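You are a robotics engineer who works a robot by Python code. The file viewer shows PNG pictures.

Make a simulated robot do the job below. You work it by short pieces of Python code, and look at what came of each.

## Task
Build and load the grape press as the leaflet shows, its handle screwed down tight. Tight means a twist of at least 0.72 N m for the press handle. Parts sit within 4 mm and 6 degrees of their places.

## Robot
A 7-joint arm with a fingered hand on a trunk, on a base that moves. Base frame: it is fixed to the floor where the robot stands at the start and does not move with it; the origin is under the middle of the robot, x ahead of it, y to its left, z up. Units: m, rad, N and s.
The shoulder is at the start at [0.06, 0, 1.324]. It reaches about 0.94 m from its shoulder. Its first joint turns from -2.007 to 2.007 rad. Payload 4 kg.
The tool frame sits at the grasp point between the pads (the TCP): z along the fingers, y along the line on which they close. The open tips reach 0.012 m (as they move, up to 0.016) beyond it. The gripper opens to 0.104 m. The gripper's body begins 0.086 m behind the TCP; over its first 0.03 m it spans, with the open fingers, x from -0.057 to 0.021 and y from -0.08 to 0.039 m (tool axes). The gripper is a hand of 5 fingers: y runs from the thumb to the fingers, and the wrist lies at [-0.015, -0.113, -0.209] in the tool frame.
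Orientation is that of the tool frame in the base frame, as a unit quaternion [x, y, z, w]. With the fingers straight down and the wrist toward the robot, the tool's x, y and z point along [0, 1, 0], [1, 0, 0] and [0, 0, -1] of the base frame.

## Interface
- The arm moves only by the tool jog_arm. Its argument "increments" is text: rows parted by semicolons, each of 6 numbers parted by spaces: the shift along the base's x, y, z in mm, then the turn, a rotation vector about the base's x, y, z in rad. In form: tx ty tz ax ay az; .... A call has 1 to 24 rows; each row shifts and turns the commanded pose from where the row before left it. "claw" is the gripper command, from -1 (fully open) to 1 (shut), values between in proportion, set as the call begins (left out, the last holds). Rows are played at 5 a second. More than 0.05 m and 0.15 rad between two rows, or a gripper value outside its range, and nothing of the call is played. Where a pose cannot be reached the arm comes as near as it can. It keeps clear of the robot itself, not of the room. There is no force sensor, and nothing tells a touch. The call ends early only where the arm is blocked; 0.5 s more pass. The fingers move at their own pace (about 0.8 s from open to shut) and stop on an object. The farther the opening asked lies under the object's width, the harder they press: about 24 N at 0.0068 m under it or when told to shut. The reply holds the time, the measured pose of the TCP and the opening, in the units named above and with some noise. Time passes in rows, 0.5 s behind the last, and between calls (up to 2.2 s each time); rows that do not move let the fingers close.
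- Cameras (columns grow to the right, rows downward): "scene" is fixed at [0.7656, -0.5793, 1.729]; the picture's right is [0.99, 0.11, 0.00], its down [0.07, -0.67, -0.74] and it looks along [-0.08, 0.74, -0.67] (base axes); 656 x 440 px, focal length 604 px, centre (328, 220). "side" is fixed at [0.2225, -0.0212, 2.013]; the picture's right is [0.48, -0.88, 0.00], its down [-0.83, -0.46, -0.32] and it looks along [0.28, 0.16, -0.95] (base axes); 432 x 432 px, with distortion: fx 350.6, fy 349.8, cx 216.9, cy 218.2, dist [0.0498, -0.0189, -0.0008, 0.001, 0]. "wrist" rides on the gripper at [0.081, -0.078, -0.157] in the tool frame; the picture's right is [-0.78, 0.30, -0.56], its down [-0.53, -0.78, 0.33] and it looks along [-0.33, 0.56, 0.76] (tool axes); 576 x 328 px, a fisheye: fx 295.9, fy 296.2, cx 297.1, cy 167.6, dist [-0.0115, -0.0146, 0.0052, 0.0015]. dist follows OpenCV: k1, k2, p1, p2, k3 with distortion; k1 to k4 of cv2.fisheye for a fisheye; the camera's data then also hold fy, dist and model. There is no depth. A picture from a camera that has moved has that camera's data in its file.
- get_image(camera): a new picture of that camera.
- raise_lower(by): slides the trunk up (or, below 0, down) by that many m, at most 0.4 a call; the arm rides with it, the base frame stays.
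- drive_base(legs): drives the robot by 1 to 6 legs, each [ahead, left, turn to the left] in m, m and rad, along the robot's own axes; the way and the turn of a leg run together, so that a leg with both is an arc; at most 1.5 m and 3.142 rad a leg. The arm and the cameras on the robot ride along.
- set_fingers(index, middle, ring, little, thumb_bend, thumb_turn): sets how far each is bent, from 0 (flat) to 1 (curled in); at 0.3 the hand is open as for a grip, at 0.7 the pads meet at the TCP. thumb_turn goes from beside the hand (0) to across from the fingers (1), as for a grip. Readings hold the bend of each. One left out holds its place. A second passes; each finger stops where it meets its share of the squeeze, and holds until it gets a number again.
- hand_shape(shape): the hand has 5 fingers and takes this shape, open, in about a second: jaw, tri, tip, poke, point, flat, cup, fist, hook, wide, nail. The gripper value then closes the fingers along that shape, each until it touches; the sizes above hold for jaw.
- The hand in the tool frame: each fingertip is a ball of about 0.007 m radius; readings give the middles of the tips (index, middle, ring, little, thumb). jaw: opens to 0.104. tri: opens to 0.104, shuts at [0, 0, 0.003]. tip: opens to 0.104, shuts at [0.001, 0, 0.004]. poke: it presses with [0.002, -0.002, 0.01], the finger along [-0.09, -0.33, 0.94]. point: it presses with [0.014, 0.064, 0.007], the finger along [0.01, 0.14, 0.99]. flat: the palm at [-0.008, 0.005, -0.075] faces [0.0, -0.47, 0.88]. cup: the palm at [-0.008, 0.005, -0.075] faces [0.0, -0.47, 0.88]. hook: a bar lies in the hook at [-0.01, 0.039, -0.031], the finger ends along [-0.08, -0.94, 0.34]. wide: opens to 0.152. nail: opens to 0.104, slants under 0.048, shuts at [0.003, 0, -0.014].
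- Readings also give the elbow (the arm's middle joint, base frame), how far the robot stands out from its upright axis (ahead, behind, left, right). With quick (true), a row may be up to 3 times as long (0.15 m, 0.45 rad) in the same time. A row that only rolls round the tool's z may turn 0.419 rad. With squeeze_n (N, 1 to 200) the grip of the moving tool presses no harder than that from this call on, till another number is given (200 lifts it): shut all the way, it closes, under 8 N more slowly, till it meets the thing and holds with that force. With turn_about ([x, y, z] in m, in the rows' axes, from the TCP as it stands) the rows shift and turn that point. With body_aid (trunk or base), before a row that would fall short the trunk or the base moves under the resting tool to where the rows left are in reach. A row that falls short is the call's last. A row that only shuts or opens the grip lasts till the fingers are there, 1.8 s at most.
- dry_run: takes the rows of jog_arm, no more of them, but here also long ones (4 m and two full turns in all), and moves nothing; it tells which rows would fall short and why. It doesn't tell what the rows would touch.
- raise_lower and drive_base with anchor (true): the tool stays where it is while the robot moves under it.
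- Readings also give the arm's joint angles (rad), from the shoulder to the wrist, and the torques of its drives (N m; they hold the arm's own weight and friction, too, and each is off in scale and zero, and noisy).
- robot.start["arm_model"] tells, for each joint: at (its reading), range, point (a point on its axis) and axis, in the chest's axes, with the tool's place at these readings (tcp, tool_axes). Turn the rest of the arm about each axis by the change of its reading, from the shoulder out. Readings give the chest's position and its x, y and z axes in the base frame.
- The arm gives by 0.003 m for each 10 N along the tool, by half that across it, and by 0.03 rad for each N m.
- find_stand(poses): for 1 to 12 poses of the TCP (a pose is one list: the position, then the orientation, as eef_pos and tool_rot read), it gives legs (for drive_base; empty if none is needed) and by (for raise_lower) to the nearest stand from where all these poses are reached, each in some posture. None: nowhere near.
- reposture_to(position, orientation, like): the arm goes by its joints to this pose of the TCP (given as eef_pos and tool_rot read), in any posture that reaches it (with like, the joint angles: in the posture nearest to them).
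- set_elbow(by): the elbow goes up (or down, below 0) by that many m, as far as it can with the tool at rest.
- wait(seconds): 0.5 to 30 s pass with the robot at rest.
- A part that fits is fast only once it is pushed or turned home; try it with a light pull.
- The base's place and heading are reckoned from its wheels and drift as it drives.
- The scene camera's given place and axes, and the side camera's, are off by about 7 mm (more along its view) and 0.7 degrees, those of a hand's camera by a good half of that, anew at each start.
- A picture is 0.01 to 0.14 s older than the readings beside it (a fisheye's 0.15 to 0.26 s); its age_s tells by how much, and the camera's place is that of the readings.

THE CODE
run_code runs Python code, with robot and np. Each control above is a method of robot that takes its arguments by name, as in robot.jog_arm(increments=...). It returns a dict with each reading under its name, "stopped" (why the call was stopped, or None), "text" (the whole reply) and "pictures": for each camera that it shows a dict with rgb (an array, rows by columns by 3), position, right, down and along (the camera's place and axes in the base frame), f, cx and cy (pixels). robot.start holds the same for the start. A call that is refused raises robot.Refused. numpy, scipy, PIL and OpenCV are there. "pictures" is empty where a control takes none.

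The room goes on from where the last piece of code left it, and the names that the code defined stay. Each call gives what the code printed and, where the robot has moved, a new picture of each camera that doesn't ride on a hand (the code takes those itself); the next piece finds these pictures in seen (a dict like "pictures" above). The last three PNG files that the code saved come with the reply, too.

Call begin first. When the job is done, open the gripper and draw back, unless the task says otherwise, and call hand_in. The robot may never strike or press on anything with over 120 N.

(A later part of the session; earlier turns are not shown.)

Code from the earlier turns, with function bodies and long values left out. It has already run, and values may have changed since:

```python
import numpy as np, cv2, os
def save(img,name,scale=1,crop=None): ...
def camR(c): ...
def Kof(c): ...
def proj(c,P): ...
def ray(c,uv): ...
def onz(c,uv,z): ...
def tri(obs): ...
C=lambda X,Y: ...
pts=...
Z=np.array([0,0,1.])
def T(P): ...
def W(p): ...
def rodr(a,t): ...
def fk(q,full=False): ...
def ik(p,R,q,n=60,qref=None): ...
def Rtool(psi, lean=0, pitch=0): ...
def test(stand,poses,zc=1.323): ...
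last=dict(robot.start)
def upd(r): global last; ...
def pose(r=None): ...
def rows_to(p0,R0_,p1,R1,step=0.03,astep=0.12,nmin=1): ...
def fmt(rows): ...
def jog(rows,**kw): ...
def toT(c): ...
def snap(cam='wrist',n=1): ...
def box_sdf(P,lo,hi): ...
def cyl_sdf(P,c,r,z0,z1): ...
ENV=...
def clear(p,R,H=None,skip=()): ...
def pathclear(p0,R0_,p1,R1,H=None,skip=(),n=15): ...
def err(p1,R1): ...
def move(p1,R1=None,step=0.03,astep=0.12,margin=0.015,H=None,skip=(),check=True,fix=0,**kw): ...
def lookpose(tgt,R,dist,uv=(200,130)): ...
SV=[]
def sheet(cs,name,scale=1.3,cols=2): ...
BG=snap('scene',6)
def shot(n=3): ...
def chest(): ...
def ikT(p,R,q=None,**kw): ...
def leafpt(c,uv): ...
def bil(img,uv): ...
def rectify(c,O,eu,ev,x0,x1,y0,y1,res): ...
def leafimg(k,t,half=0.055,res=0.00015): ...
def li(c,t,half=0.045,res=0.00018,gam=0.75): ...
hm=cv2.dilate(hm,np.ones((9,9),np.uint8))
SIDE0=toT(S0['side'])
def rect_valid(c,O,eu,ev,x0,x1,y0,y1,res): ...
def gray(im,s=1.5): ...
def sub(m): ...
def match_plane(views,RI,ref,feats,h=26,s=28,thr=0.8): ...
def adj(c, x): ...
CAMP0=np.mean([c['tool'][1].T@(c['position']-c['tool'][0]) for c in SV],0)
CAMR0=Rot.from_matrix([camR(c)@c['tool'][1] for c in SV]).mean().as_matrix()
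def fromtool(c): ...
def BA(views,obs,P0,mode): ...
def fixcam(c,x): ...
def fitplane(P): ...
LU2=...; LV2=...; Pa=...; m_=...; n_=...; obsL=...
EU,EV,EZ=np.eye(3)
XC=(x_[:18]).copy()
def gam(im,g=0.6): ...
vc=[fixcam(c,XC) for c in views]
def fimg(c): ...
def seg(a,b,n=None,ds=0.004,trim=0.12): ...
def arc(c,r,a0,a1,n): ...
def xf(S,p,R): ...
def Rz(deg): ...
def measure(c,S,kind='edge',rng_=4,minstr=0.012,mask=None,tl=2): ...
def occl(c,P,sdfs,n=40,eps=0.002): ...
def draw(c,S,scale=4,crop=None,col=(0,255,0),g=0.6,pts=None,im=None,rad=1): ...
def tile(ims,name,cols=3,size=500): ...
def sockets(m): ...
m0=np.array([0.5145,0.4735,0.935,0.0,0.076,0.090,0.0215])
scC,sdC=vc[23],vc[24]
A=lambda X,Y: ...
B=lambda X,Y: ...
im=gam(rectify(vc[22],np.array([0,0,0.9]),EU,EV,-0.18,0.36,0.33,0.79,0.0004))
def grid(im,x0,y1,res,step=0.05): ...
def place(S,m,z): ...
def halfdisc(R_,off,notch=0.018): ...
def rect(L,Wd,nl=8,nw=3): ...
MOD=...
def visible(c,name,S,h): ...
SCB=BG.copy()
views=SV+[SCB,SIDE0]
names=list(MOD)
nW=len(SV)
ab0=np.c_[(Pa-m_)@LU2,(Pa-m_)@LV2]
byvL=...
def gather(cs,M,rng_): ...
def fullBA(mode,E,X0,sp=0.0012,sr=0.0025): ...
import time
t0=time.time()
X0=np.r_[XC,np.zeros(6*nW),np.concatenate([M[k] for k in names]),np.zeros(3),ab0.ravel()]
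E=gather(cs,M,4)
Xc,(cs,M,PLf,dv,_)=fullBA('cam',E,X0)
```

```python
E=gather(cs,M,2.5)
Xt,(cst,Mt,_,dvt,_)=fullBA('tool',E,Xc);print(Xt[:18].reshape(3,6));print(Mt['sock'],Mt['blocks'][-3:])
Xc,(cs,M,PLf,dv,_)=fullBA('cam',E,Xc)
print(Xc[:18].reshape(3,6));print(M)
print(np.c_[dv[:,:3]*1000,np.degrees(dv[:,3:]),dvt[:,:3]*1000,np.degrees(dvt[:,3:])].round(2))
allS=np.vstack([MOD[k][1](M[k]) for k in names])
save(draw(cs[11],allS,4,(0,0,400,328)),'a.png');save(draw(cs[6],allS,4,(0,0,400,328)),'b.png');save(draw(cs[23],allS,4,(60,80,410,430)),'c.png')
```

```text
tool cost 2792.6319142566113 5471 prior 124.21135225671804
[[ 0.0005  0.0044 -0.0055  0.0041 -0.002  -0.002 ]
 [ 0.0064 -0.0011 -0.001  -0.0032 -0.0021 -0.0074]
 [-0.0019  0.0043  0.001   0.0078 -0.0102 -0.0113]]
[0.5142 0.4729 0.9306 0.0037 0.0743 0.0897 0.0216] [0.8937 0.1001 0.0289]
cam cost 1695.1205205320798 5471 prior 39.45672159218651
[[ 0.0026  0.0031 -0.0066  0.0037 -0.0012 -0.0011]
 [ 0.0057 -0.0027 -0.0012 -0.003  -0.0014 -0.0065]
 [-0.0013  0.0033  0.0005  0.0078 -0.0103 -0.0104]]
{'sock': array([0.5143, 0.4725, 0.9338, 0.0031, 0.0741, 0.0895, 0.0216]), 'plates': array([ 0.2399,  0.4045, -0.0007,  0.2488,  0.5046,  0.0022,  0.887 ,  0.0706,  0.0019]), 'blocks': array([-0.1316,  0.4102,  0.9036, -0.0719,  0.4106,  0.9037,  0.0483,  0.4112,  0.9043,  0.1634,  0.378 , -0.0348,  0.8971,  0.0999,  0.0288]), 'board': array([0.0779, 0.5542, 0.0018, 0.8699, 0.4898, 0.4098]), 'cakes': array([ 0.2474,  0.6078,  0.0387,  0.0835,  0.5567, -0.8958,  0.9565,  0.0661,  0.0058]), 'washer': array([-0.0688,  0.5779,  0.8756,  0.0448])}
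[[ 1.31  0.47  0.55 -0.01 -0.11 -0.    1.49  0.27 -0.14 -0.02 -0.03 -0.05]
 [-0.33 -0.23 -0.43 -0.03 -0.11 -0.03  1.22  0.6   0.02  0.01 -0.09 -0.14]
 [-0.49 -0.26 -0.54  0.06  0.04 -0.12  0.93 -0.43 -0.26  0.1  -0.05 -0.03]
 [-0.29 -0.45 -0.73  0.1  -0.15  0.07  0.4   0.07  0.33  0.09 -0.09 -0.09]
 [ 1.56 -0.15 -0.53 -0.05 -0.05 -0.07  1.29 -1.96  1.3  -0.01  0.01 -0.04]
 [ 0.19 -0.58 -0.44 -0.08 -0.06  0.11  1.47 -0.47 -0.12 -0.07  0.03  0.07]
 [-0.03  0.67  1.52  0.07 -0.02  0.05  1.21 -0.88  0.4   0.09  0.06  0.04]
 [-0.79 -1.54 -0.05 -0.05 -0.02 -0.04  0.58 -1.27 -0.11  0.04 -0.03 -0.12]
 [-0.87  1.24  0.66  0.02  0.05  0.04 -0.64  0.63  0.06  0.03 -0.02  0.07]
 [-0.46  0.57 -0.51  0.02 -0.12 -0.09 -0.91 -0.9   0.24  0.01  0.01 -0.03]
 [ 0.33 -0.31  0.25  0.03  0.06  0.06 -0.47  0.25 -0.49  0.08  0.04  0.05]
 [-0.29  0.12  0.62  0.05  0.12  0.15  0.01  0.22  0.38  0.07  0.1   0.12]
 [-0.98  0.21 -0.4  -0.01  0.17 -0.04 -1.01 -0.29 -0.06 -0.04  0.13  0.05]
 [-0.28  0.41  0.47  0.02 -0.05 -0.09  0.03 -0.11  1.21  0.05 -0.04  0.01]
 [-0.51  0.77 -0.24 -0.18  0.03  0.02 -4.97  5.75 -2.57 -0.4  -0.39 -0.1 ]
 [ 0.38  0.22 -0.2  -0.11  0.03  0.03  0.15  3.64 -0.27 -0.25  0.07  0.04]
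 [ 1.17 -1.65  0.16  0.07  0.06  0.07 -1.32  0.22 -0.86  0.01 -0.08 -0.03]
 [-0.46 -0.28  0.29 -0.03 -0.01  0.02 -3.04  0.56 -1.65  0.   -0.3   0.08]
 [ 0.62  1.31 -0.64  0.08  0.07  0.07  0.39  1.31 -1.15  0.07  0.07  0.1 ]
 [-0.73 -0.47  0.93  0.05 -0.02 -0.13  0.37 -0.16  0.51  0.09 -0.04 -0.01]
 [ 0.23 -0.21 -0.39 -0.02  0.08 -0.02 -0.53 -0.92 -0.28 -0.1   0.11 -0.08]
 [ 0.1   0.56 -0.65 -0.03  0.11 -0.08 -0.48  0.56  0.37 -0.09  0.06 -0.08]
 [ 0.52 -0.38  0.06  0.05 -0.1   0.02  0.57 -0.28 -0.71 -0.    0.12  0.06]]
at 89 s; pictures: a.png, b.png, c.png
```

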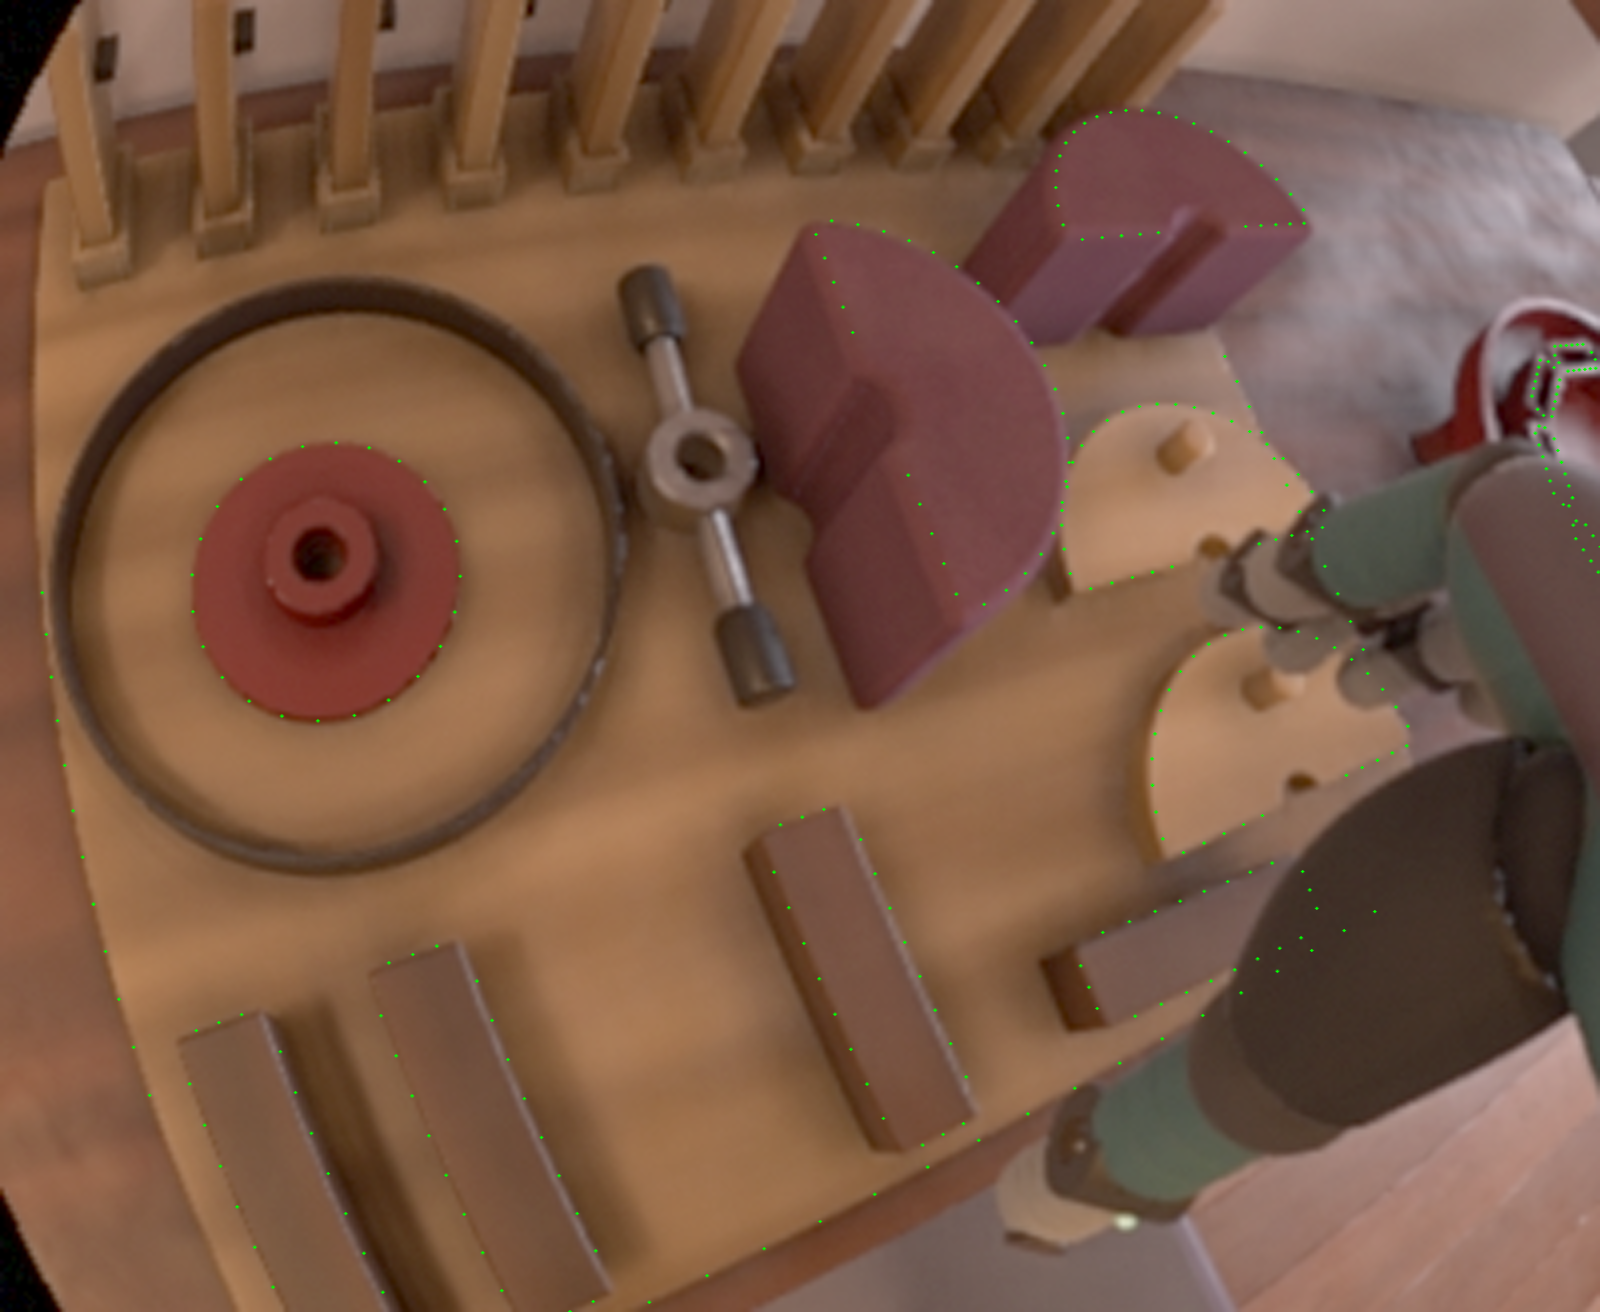

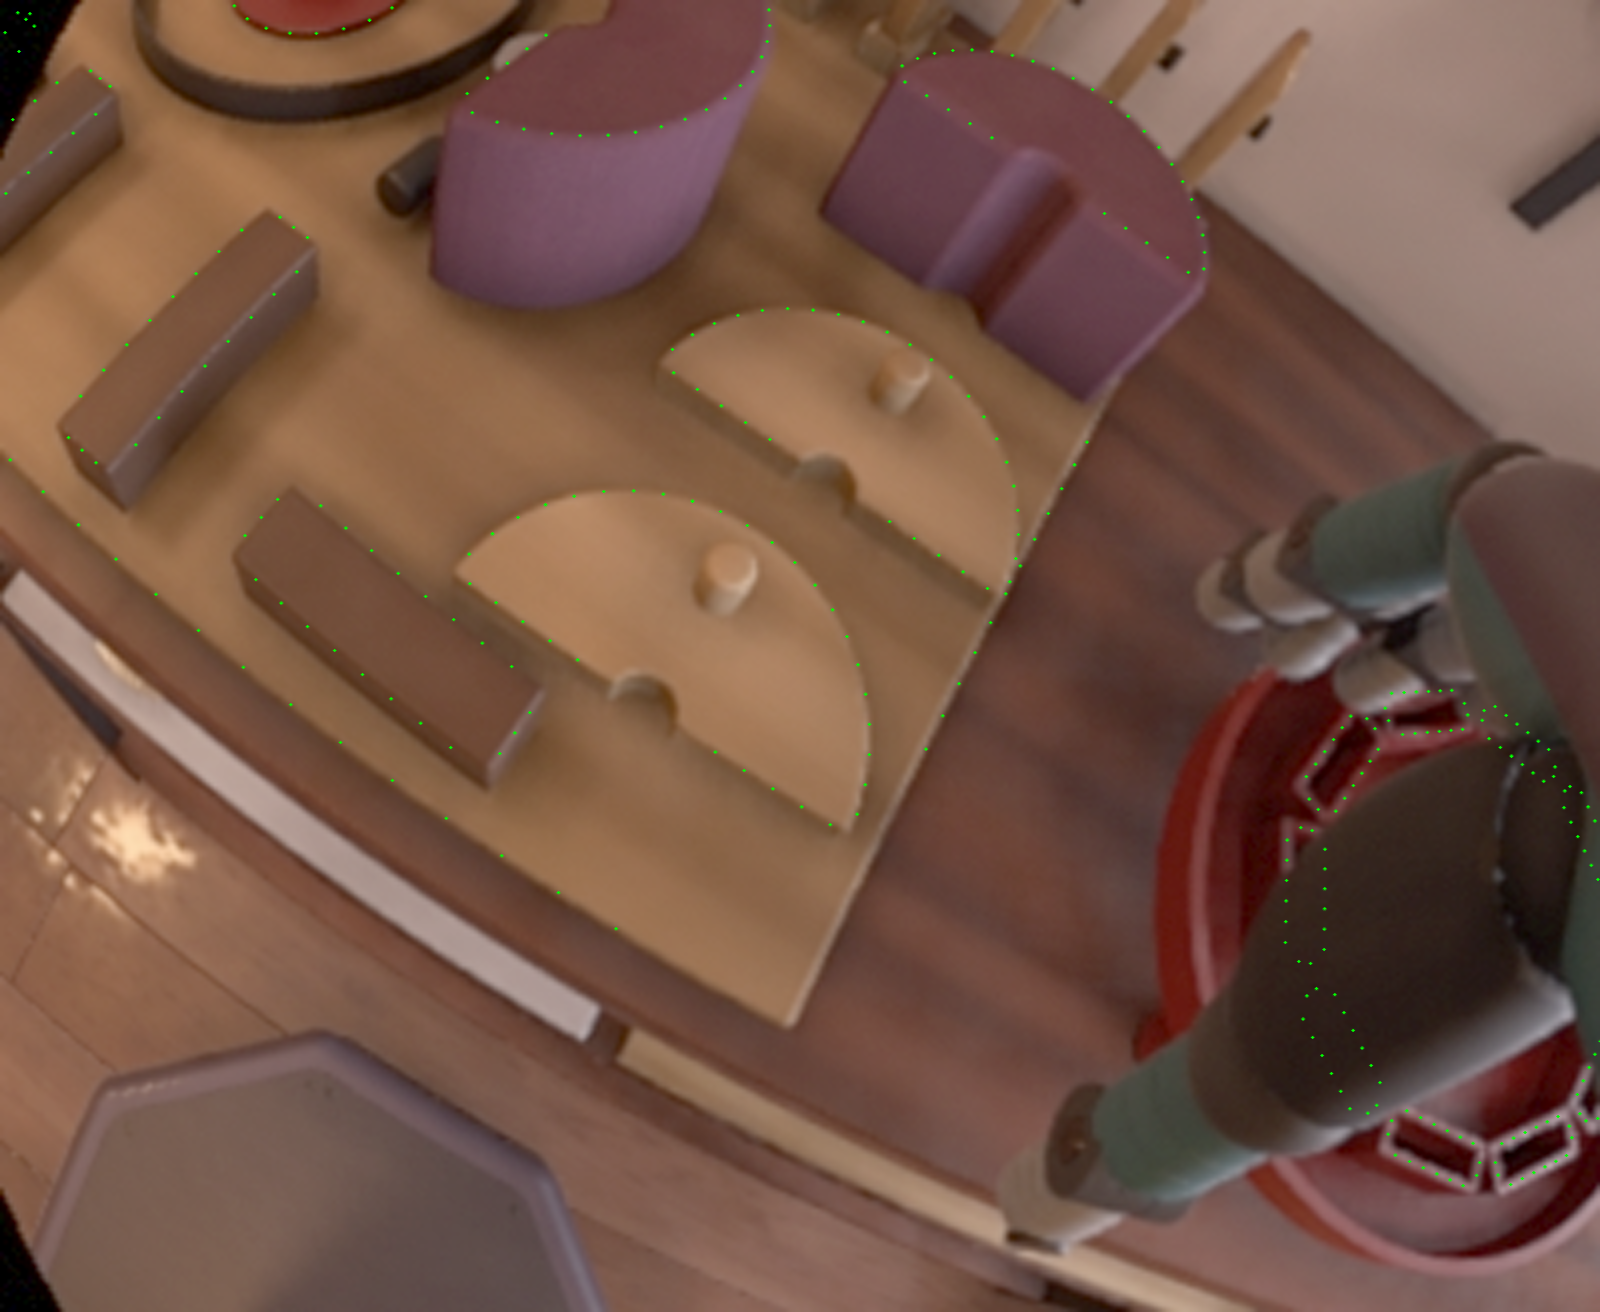

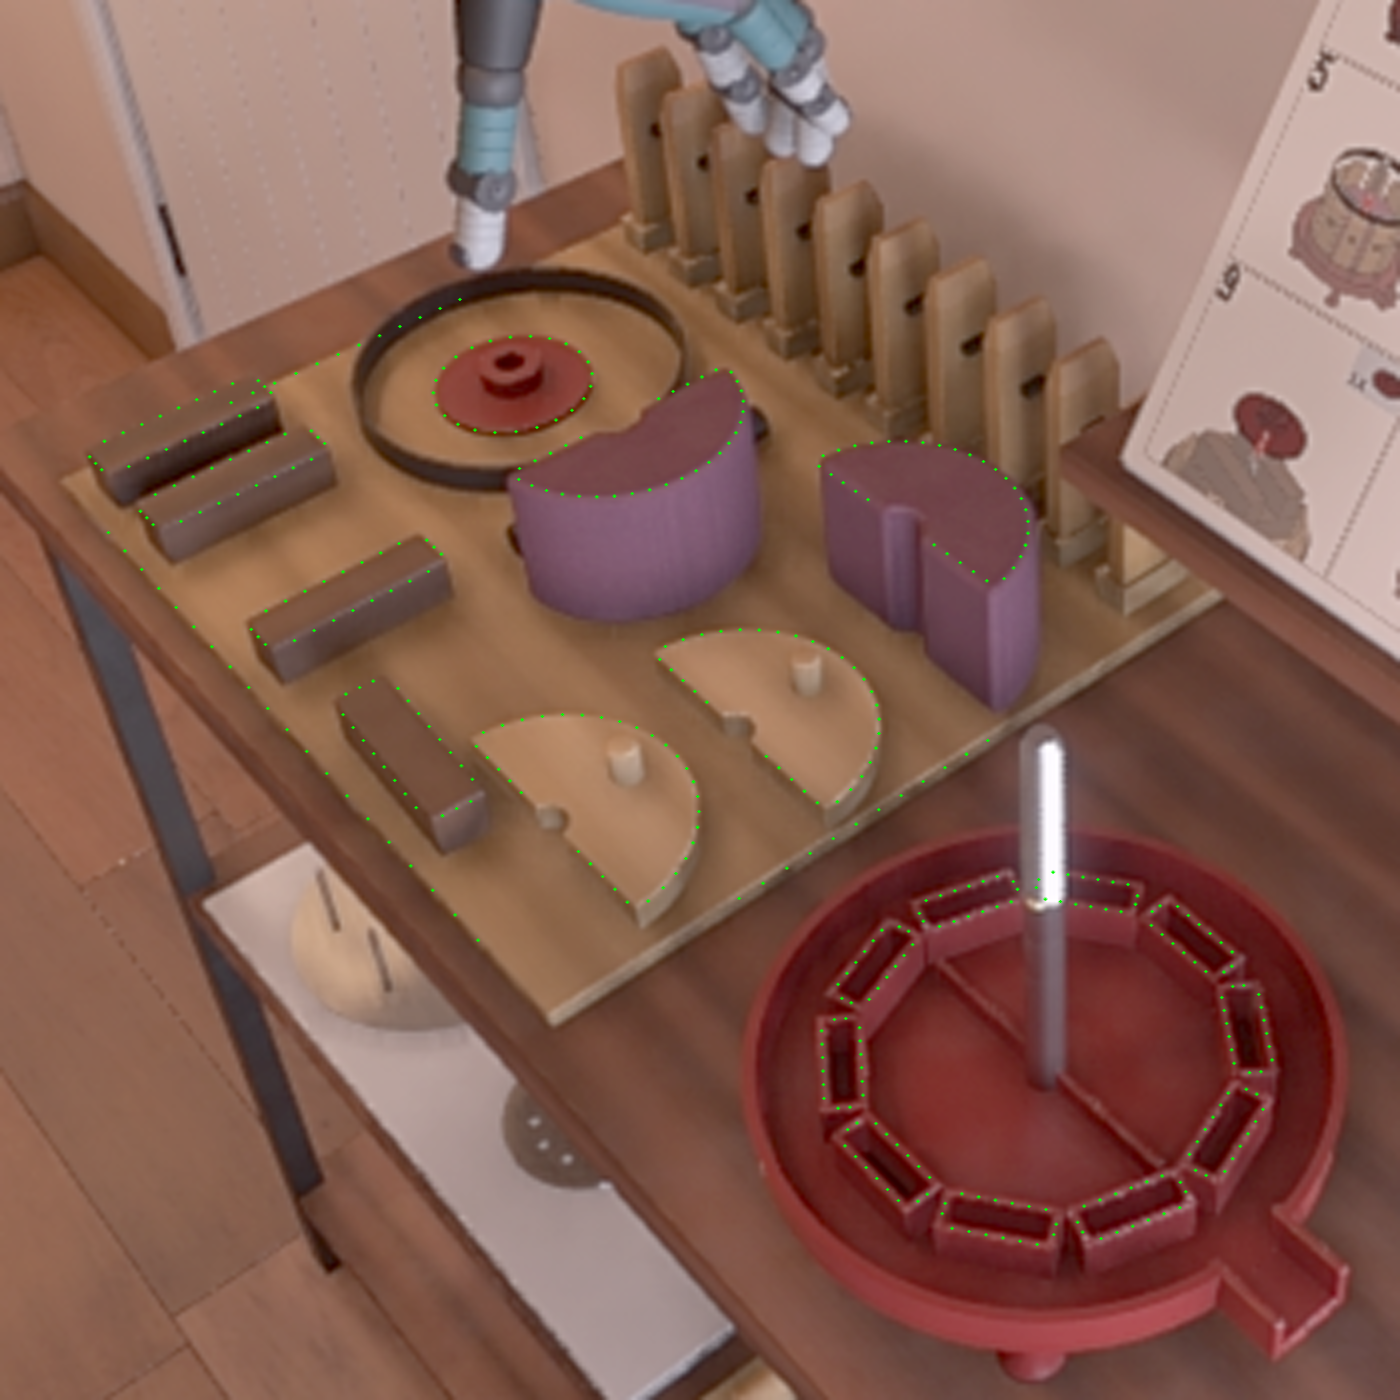

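```python
XC=Xc[:18].copy();CS=cs
snap0=snap
def snap(cam='wrist',n=1):
    c=snap0(cam,n);raw=c
    c=fixcam(c,XC)
    if cam=='wrist':
        R=camR(raw).T@CAMR0;c['hand']=(raw['position']-R@CAMP0,R)
    return c
SC=CS[23]
PC=np.array([M['sock'][0],M['sock'][1],0]);PYAW=M['sock'][3]*100
ENV.update({'table':lambda P:box_sdf(P,(-0.245,0.32,0.5),(1.5,0.82,0.871)),'wall':lambda P:0.80-P[:,1],
'shelf':lambda P:box_sdf(P,(0.382,0.592,1.078),(0.86,0.82,1.10)),
'leaflet':lambda P:np.maximum(box_sdf(P,(0.408,0.60,1.10),(0.84,0.82,1.37)),(P-m_)@n_),
'spindle':lambda P:cyl_sdf(P,PC,0.008,0.9,1.117),'press':lambda P:cyl_sdf(P,PC,0.125,0.86,0.936),
'rack':lambda P:box_sdf(P,(-0.145,0.715,0.86),(0.30,0.765,1.01)),'cakes':lambda P:box_sdf(P,(0.085,0.485,0.86),(0.32,0.68,0.958))})
tp=np.array([0.66,0.36,1.30]);d=tp-SC['position'];d/=np.linalg.norm(d)
psi=np.degrees(np.arctan2(d[1],d[0]))-90;ln=np.degrees(np.arcsin(-d[2]));print(psi,ln,proj(SC,tp),Rtool(psi,ln)[:,0],d)
move((0.5,0.36,1.28),Rtool(80,10));move(tp,Rtool(psi,ln))
HP={}
def handshot(k):
    c=snap('scene',2);c['hand']=snap()['hand'];HP[k]=c;print(k,last['gripper_width'],last['bend'],last['fingertips']);return c
def grip(v,n=1,**kw): return jog([np.zeros(6)]*n,claw=float(v),**kw)
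def handview(c,ax=0,off=0.0,res=0.0005):
    p,R=c['hand']
    if ax==0: im=rectify(c,p+R[:,0]*off,R[:,1],-R[:,2],-0.15,0.1,-0.03,0.22,res)
    else: im=rectify(c,p+R[:,1]*off,R[:,0],-R[:,2],-0.15,0.1,-0.03,0.22,res)
    return grid(gam(im),-0.15,0.22,res)[:499,:499]
upd(robot.wait(seconds=0.5));handshot('jaw-1')
grip(0,3);handshot('jaw0');grip(0.8,3);handshot('jaw.8')
for sh,v in [('tip',0.8),('tri',0.8),('nail',0.8),('wide',-1),('poke',None),('point',None)]:
    upd(robot.hand_shape(shape=sh))
    if v is not None: grip(v,4)
    handshot(sh)
upd(robot.hand_shape(shape='jaw'))
sheet([handview(HP[k],0,-0.01) for k in HP],'a.png',1,3)
```

```text
47.47621496111404 46.70551566649269 [[331.9523 268.2241]] [-0.5054  0.4635 -0.7278] [-0.5054  0.4635 -0.7278]
jaw-1 0.1038 [0.3, 0.3, 0.3, 0.3, 0.3, 0.97] [[0.0063, 0.059, 0.0034], [-0.0108, 0.0588, 0.0043], [-0.0277, 0.0595, 0.0001], [-0.0426, 0.0572, -0.0195], [0.0, -0.0587, 0.0024]]
jaw0 0.052 [0.5, 0.5, 0.5, 0.5, 0.5, 1.0] [[0.0057, 0.0328, 0.0038], [-0.0103, 0.0341, 0.0038], [-0.0274, 0.0337, 0.0005], [-0.0429, 0.0363, -0.0115], [0.0002, -0.0333, 0.0032]]
jaw.8 0.0106 [0.66, 0.66, 0.65, 0.66, 0.66, 1.0] [[0.0063, 0.0118, 0.0042], [-0.0104, 0.0114, 0.004], [-0.0267, 0.0132, 0.0003], [-0.0433, 0.015, -0.0125], [0.0005, -0.0141, 0.0041]]
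tip 0.0117 [0.66, 0.93, 0.95, 0.96, 0.66, 1.0] [[0.0007, 0.0117, 0.0039], [-0.0091, -0.0036, -0.047], [-0.0254, -0.0071, -0.0558], [-0.0365, -0.0083, -0.0618], [0.0, -0.0129, 0.0032]]
tri 0.0107 [0.66, 0.66, 0.95, 0.96, 0.66, 1.0] [[0.0077, 0.0122, 0.0041], [-0.0094, 0.0114, 0.0043], [-0.0245, -0.0067, -0.055], [-0.0371, -0.0078, -0.0614], [0.0004, -0.0129, 0.0033]]
nail 0.0102 [0.74, 0.93, 0.95, 0.96, 0.5, 1.0] [[0.0029, 0.0127, -0.0139], [-0.0093, -0.0029, -0.0466], [-0.0245, -0.0067, -0.055], [-0.0373, -0.0083, -0.0614], [0.0033, -0.0133, -0.0144]]
wide 0.1515 [0.14, 0.16, 0.13, 0.0, 0.0, 1.0] [[0.0058, 0.0819, -0.0139], [-0.0112, 0.0831, -0.0124], [-0.0276, 0.0828, -0.0158], [-0.0459, 0.0775, -0.0379], [0.0008, -0.0833, -0.0151]]
poke 0.0 [0.68, 0.9, 0.93, 0.92, 1.0, 0.94] [[0.0027, 0.005, 0.0041], [-0.0085, -0.0038, -0.0425], [-0.0245, -0.0074, -0.0516], [-0.0384, -0.0087, -0.0547], [0.0116, -0.0001, -0.0381]]
point 0.0961 [0.28, 0.97, 0.97, 0.96, 1.0, 0.59] [[0.0138, 0.064, -0.0009], [-0.0105, -0.0073, -0.052], [-0.0253, -0.0101, -0.058], [-0.0376, -0.0099, -0.0614], [0.0188, 0.0325, -0.0263]]
at 115 s; pictures: scene, side, a.png
```

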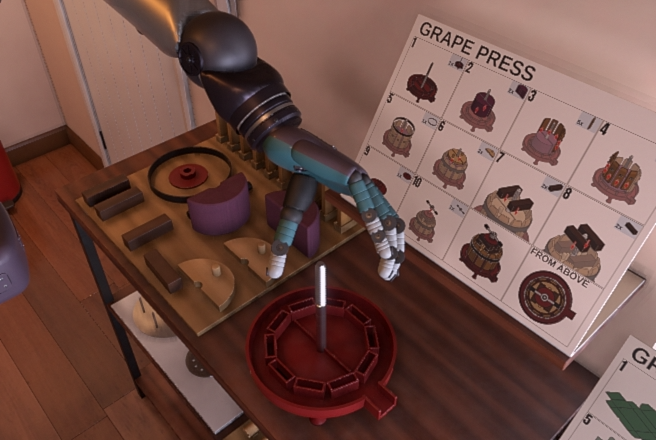

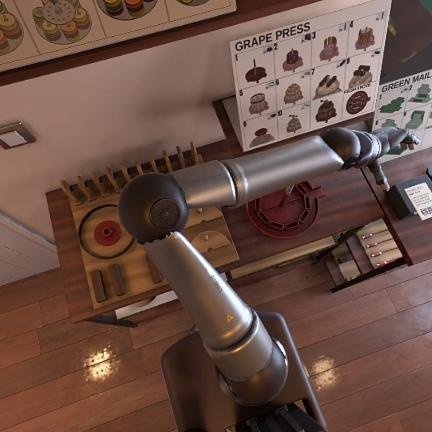

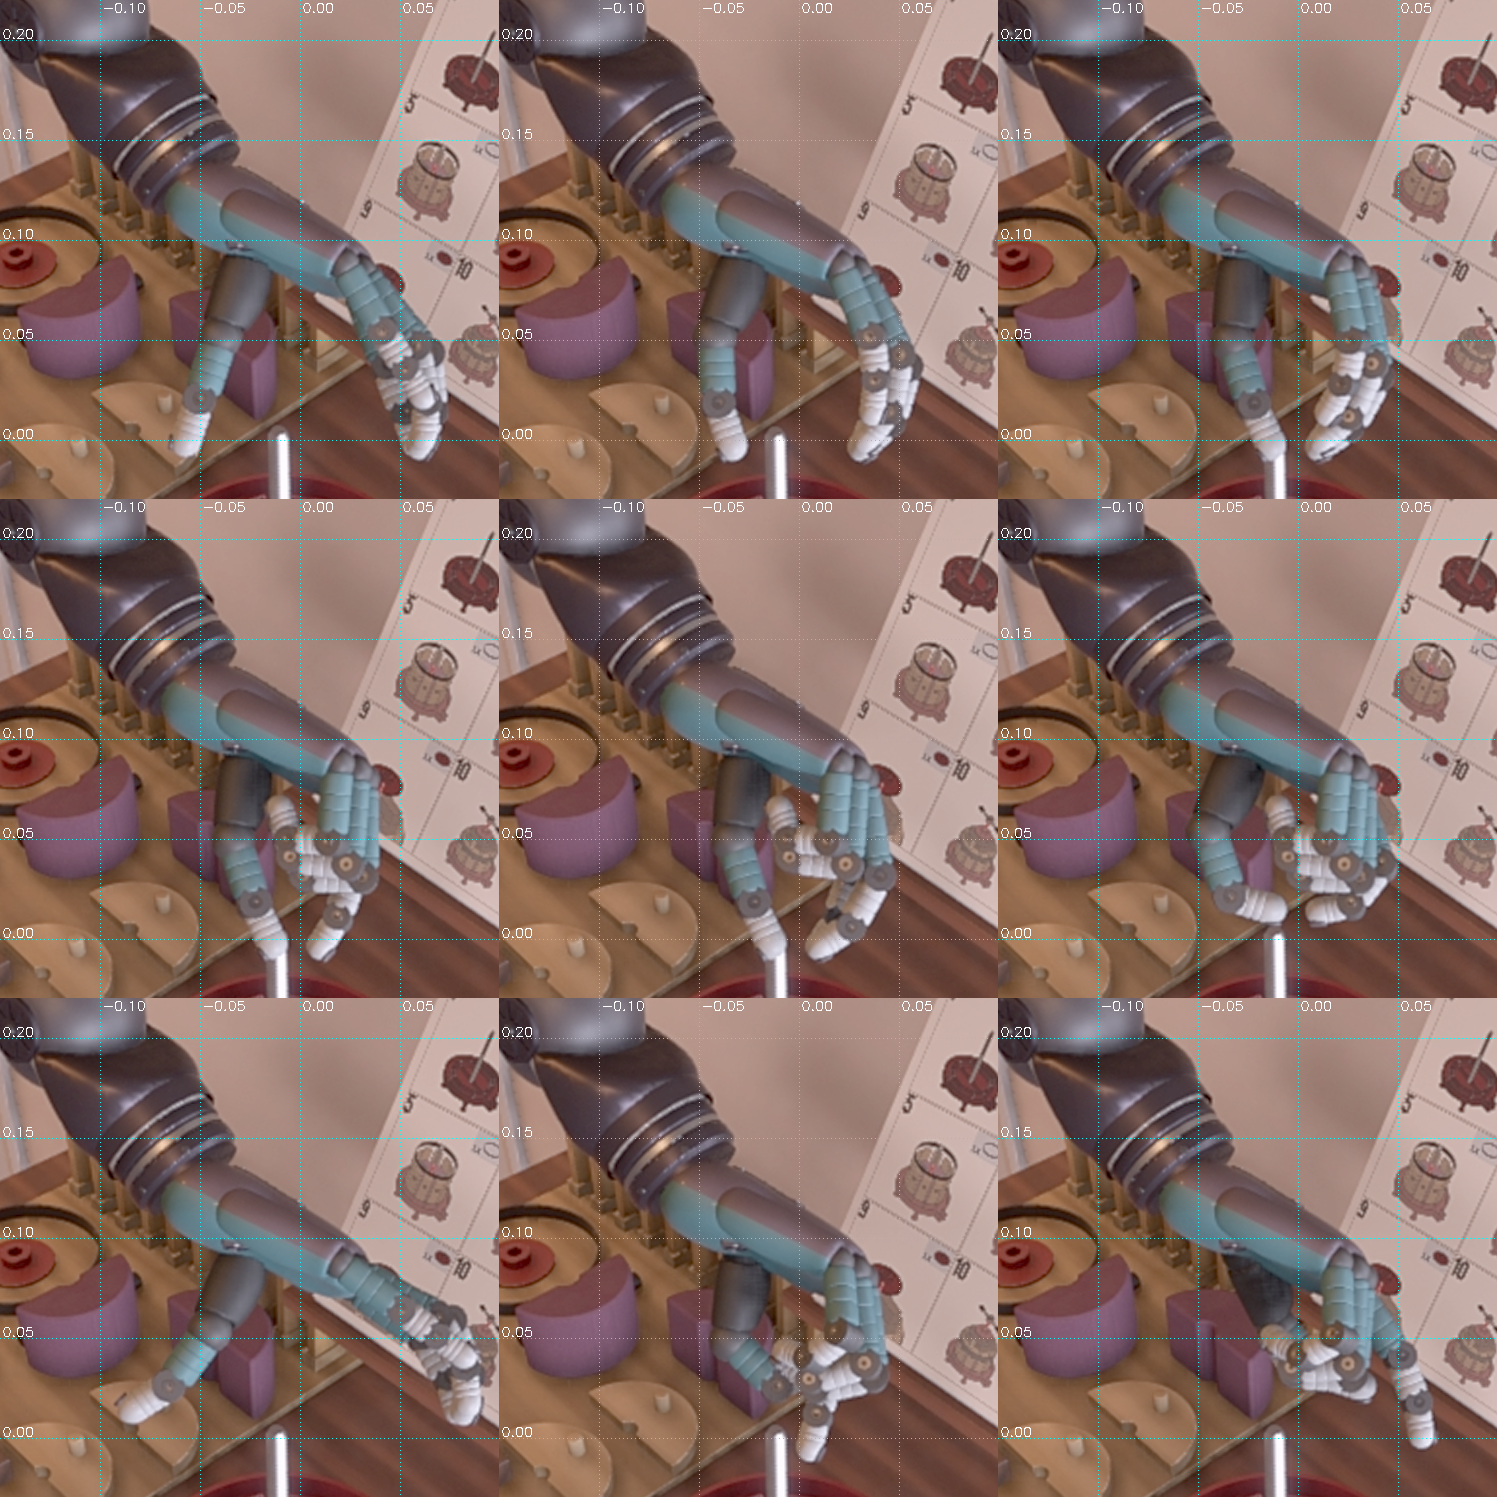

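```python
def capsules(tips=None,shape='jaw'):
    tips=np.array(last['fingertips'] if tips is None else tips);C=[]
    ys=[0.007,0.012,0.034,0.059,0.083]
    for i in range(4):
        t=tips[i];x=[0.008,-0.010,-0.027,-0.044][i];mcp=np.array([x,[0.026,0.028,0.026,0.020][i],-0.084])
        if t[2]<-0.04 and t[1]<0.03: pip=(x,[0.03,0.03,0.025,0.018][i],-[0.037,0.035,0.038,0.054][i]);dip=(t[0],-0.001,-0.035)
        else:
            dy=[-0.004,0,-0.003,-0.012][i];dh=[0.002,0,0.003,0.016][i]
            pip=(x,np.interp(t[1],ys,[0.038,0.040,0.052,0.063,0.073])+dy,-np.interp(t[1],ys,[0.037,0.037,0.042,0.045,0.062])-dh)
            dip=(t[0],t[1]+np.interp(t[1],ys,[0.018,0.016,0.013,0.005,0.005]),t[2]-np.interp(t[1],ys,[0.012,0.013,0.016,0.021,0.022]))
        C+=[(mcp,pip,0.0095,0.0095,f'f{i}'),(pip,dip,0.009,0.0085,f'f{i}'),(dip,t,0.008,0.007,f't{i}')]
    t=tips[4];yt=[0.007,0.014,0.033,0.059,0.083]
    mcp=(0.003,-np.interp(-t[1],yt,[0.030,0.032,0.040,0.040,0.044]),-0.053);ip=(t[0],t[1]-np.interp(-t[1],yt,[0.010,0.008,0.009,-0.008,-0.016]),t[2]-np.interp(-t[1],yt,[0.022,0.023,0.023,0.022,0.011]))
    C+=[((0.005,-0.027,-0.088),mcp,0.0145,0.012,'th'),(mcp,ip,0.0105,0.009,'th'),(ip,t,0.0085,0.008,'t4')]
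    for x in (0.008,-0.009,-0.026,-0.043): C.append(((x*0.75-0.003,-0.055,-0.117),(x,0.018,-0.086),0.019,0.0125,'palm'))
    C+=[((-0.015,-0.066,-0.146),(-0.015,-0.085,-0.172),0.040,0.042,'cuff'),((-0.015,-0.113,-0.209),(-0.015,-0.113,-0.209),0.052,0.052,'wrist'),
        ((0.085,-0.083,-0.165),(0.09,-0.092,-0.178),0.024,0.024,'cam'),((0.085,-0.088,-0.17),(0.02,-0.07,-0.15),0.012,0.012,'cam'),((0.09,-0.11,-0.2),(0.07,-0.11,-0.2),0.015,0.015,'cam')]
    return C
def spheres(C,skip=()):
    o=[];nm=[]
    for a,b,r0,r1,k in C:
        if k in skip: continue
        a=np.array(a,float);b=np.array(b,float);n=max(2,int(np.linalg.norm(b-a)/0.005)+1)
        for t in np.linspace(0,1,n): o.append(np.r_[a+(b-a)*t,r0+(r1-r0)*t]);nm.append(k)
    return np.array(o)
def overlay(c,H,p,R,scale=3,crop=None):
    P=H[:,:3]@R.T+p;uv=proj(c,P);rad=H[:,3]*c['f']/((P-c['position'])@c['along'])
    if crop is None: crop=(max(0,int(uv[:,0].min()-50)),max(0,int(uv[:,1].min()-50)),min(656,int(uv[:,0].max()+50)),min(440,int(uv[:,1].max()+30)))
    x0,y0,x1,y1=crop;im=cv2.resize(gam(c['rgb'][y0:y1,x0:x1]),None,fx=scale,fy=scale,interpolation=cv2.INTER_CUBIC);m=np.zeros(im.shape[:2],np.uint8)
    for (u,v),r_ in zip(uv,rad): cv2.circle(m,(int((u-x0)*scale),int((v-y0)*scale)),int(r_*scale),255,-1)
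    im[cv2.Canny(m,50,100)>0]=(0,255,0);return im
ims=[]
def ov():
    upd(robot.wait(seconds=0.5));c=snap('scene',2);h=snap()['hand'];ims.append(overlay(c,spheres(capsules()),*h))
ov();grip(0.8,3);ov()
move((0.68,0.36,1.25),Rtool(10,0,20));ov()
move((0.66,0.36,1.25),Rtool(-35,0,0));ov()
upd(robot.hand_shape(shape='tri'));grip(0.8,3);ov()
upd(robot.hand_shape(shape='wide'));ov()
upd(robot.hand_shape(shape='jaw'))
tile(ims,'a.png',3,500);print(last['joint angles'])
w=snap();p,R=w['hand'];tp_=np.array(last['fingertips'])@R.T+p
save(draw(w,np.c_[tp_,tp_],3,(200,80,460,328),rad=3),'b.png')
```

```text
[0.511, 0.548, -0.382, 1.548, -0.527, 1.002, 1.632]
at 131 s; pictures: scene, side, a.png, b.png
```

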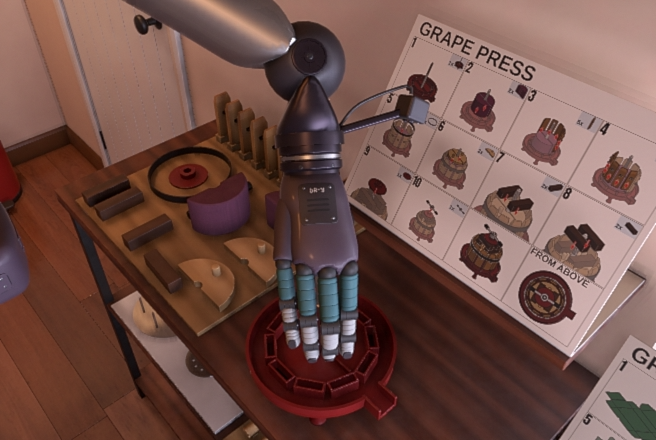

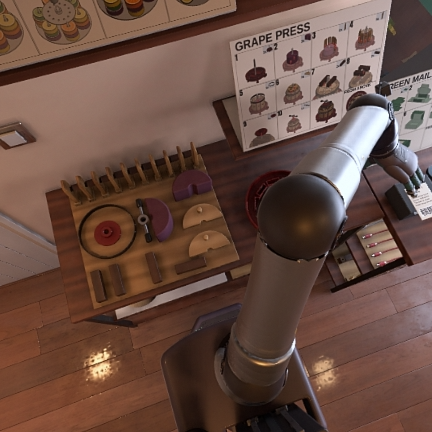

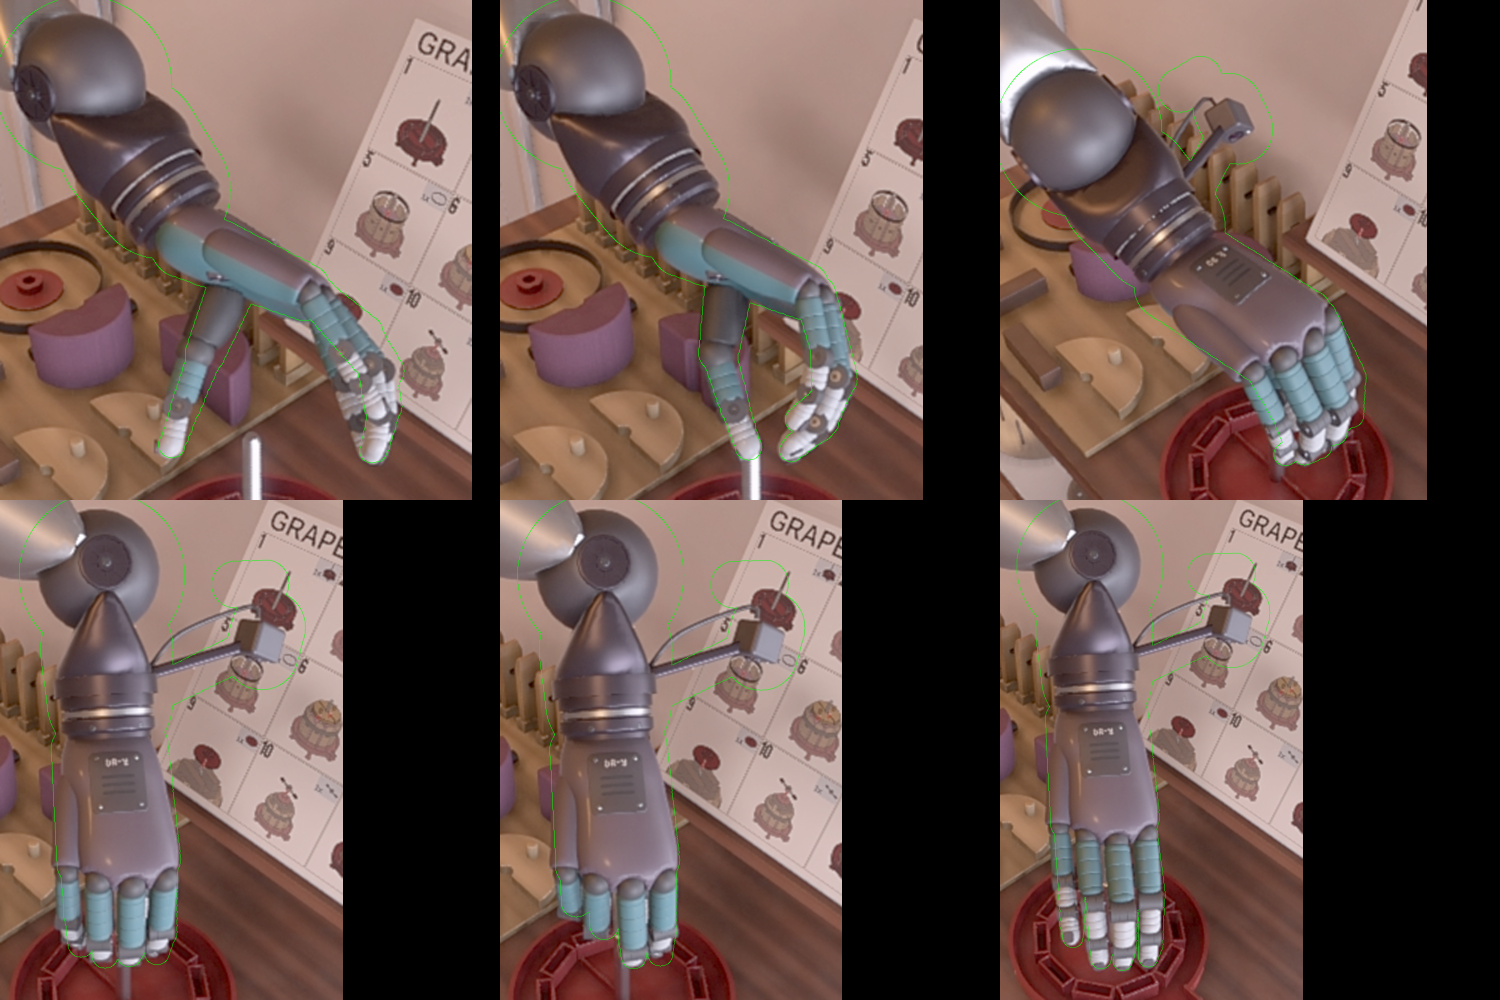

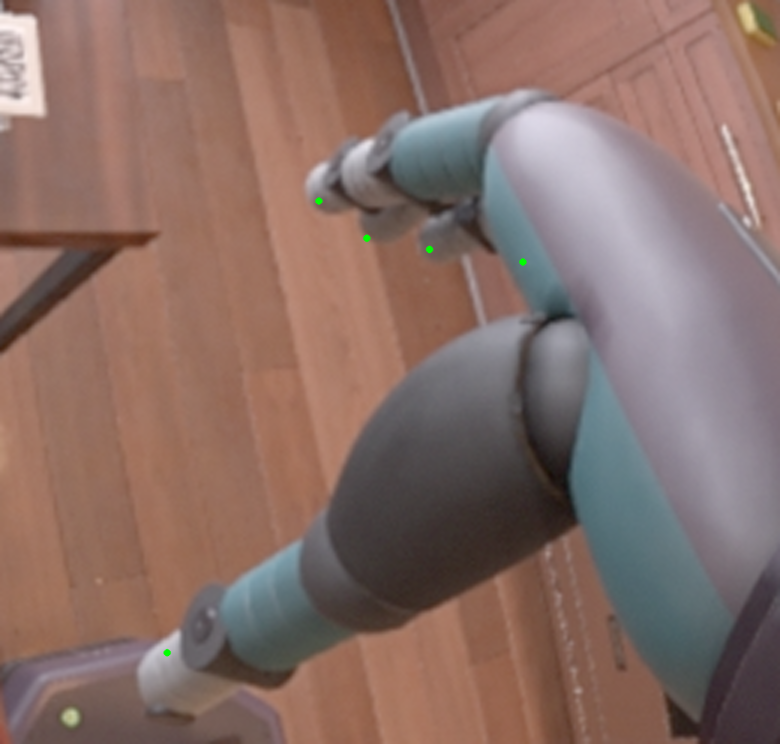

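```python
def sphoverlay(c,P,rad,scale=4,crop=(200,100,400,328),im=None):
    o=[]
    for p_,r_ in zip(P,rad):
        d=p_-c['position'];d/=np.linalg.norm(d);a=np.cross(d,Z);a/=np.linalg.norm(a);b=np.cross(d,a);t=np.linspace(0,2*np.pi,24,endpoint=False)[:,None]
        o.append(p_+r_*(a*np.cos(t)+b*np.sin(t)))
    o=np.vstack(o);return draw(c,np.c_[o,o],scale,crop,im=im)
ims=[]
for v in (-1,0.6):
    grip(v,3);upd(robot.wait(seconds=1));w=snap(n=3);p,R=w['hand'];ims.append(sphoverlay(w,np.array(last['fingertips'])@R.T+p,[0.007]*5))
tile(ims,'a.png',2,750);grip(-1,2)
move((0.5,0.38,1.25),Rtool(60));move((0.25,0.5,1.15),Rtool(80))
RV=[]
def rshot(n=3):
    upd(robot.wait(seconds=0.7));return snap(n=n)
for tgt,psi,ln,pt,dist,uv in [((0.2,0.74,0.96),60,-10,15,0.30,(200,110)),((0.05,0.74,0.96),70,-10,15,0.30,(200,110)),((-0.07,0.74,0.96),100,-10,15,0.30,(200,130)),((0.05,0.74,0.96),135,0,10,0.31,(200,130)),((0.17,0.74,0.96),120,0,10,0.31,(220,130))]:
    R=Rtool(psi,ln,pt);p=lookpose(tgt,R,dist,uv);H=spheres(capsules());print(p,clear(p,R,H))
    try: move(p,R,H=H);RV.append(rshot())
    except RuntimeError as e:
        print(e)
        if 'too near' not in str(e): break
sheet([gam(c['rgb']) for c in RV],'b.png')
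```

```text
[0.2333 0.5928 1.0045] (np.float64(0.021832075046429096), 'cakes')
[0.1083 0.6009 1.0045] (np.float64(0.021832075046429096), 'cakes')
[0.0393 0.6577 1.0187] (np.float64(0.011356867307890824), 'rack')
too near rack 0.010
[0.1784 0.7272 1.0499] (np.float64(-0.003118053226838717), 'wall')
too near wall -0.003
[0.2797 0.6786 1.0417] (np.float64(0.01778840195296947), 'leaflet')
fell short [-4.4836 -0.2931 -2.7542] [-0.0327 -0.013  -0.1464] time: 152.8
eef_pos: [0.6649, 0.3155, 1.0445]
tool_rot: [0.102, 0.991, 0.087, 0.009]
gripper_width: 0.1015
shape: jaw
bend: [0.3, 0.3, 0.3, 0.33, 0.3, 0.97]
fingertips: [[0.0057, 0.0592, 0.0027], [-0.0115, 0.06, 0.0038], [-0.0269, 0.0603, 0.0002], [-0.0423, 0.0536, -0.0171], [0.0002, -0.0597, 0.0016]]
joint angles: [0.983, 1.433, 1.141, 1.487, -1.199, 0.344, -0.234]
joint torques: [-0.05, -19.27, 6.56, -1.25, 0.34, -1.01, -0.02]
elbow: [0.5556, -0.1398, 1.3723]
joints allow a turn about the tool's z of: [0.0, -2.443]
trunk travel left (down, up): [-0.904, 0.086]
robot x, y, heading: [0.1697, -0.139, 0.849]
stands out: [0.742, 0.276, 0.276, 0.367]
chest position: [0.1743, -0.1372, 1.3248]
chest axes: [[0.6641, 0.7476, -0.0017], [-0.7476, 0.6641, 0.0006], [0.0015, 0.0009, 1.0]]
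at 153 s; pictures: scene, side, a.png, b.png
```

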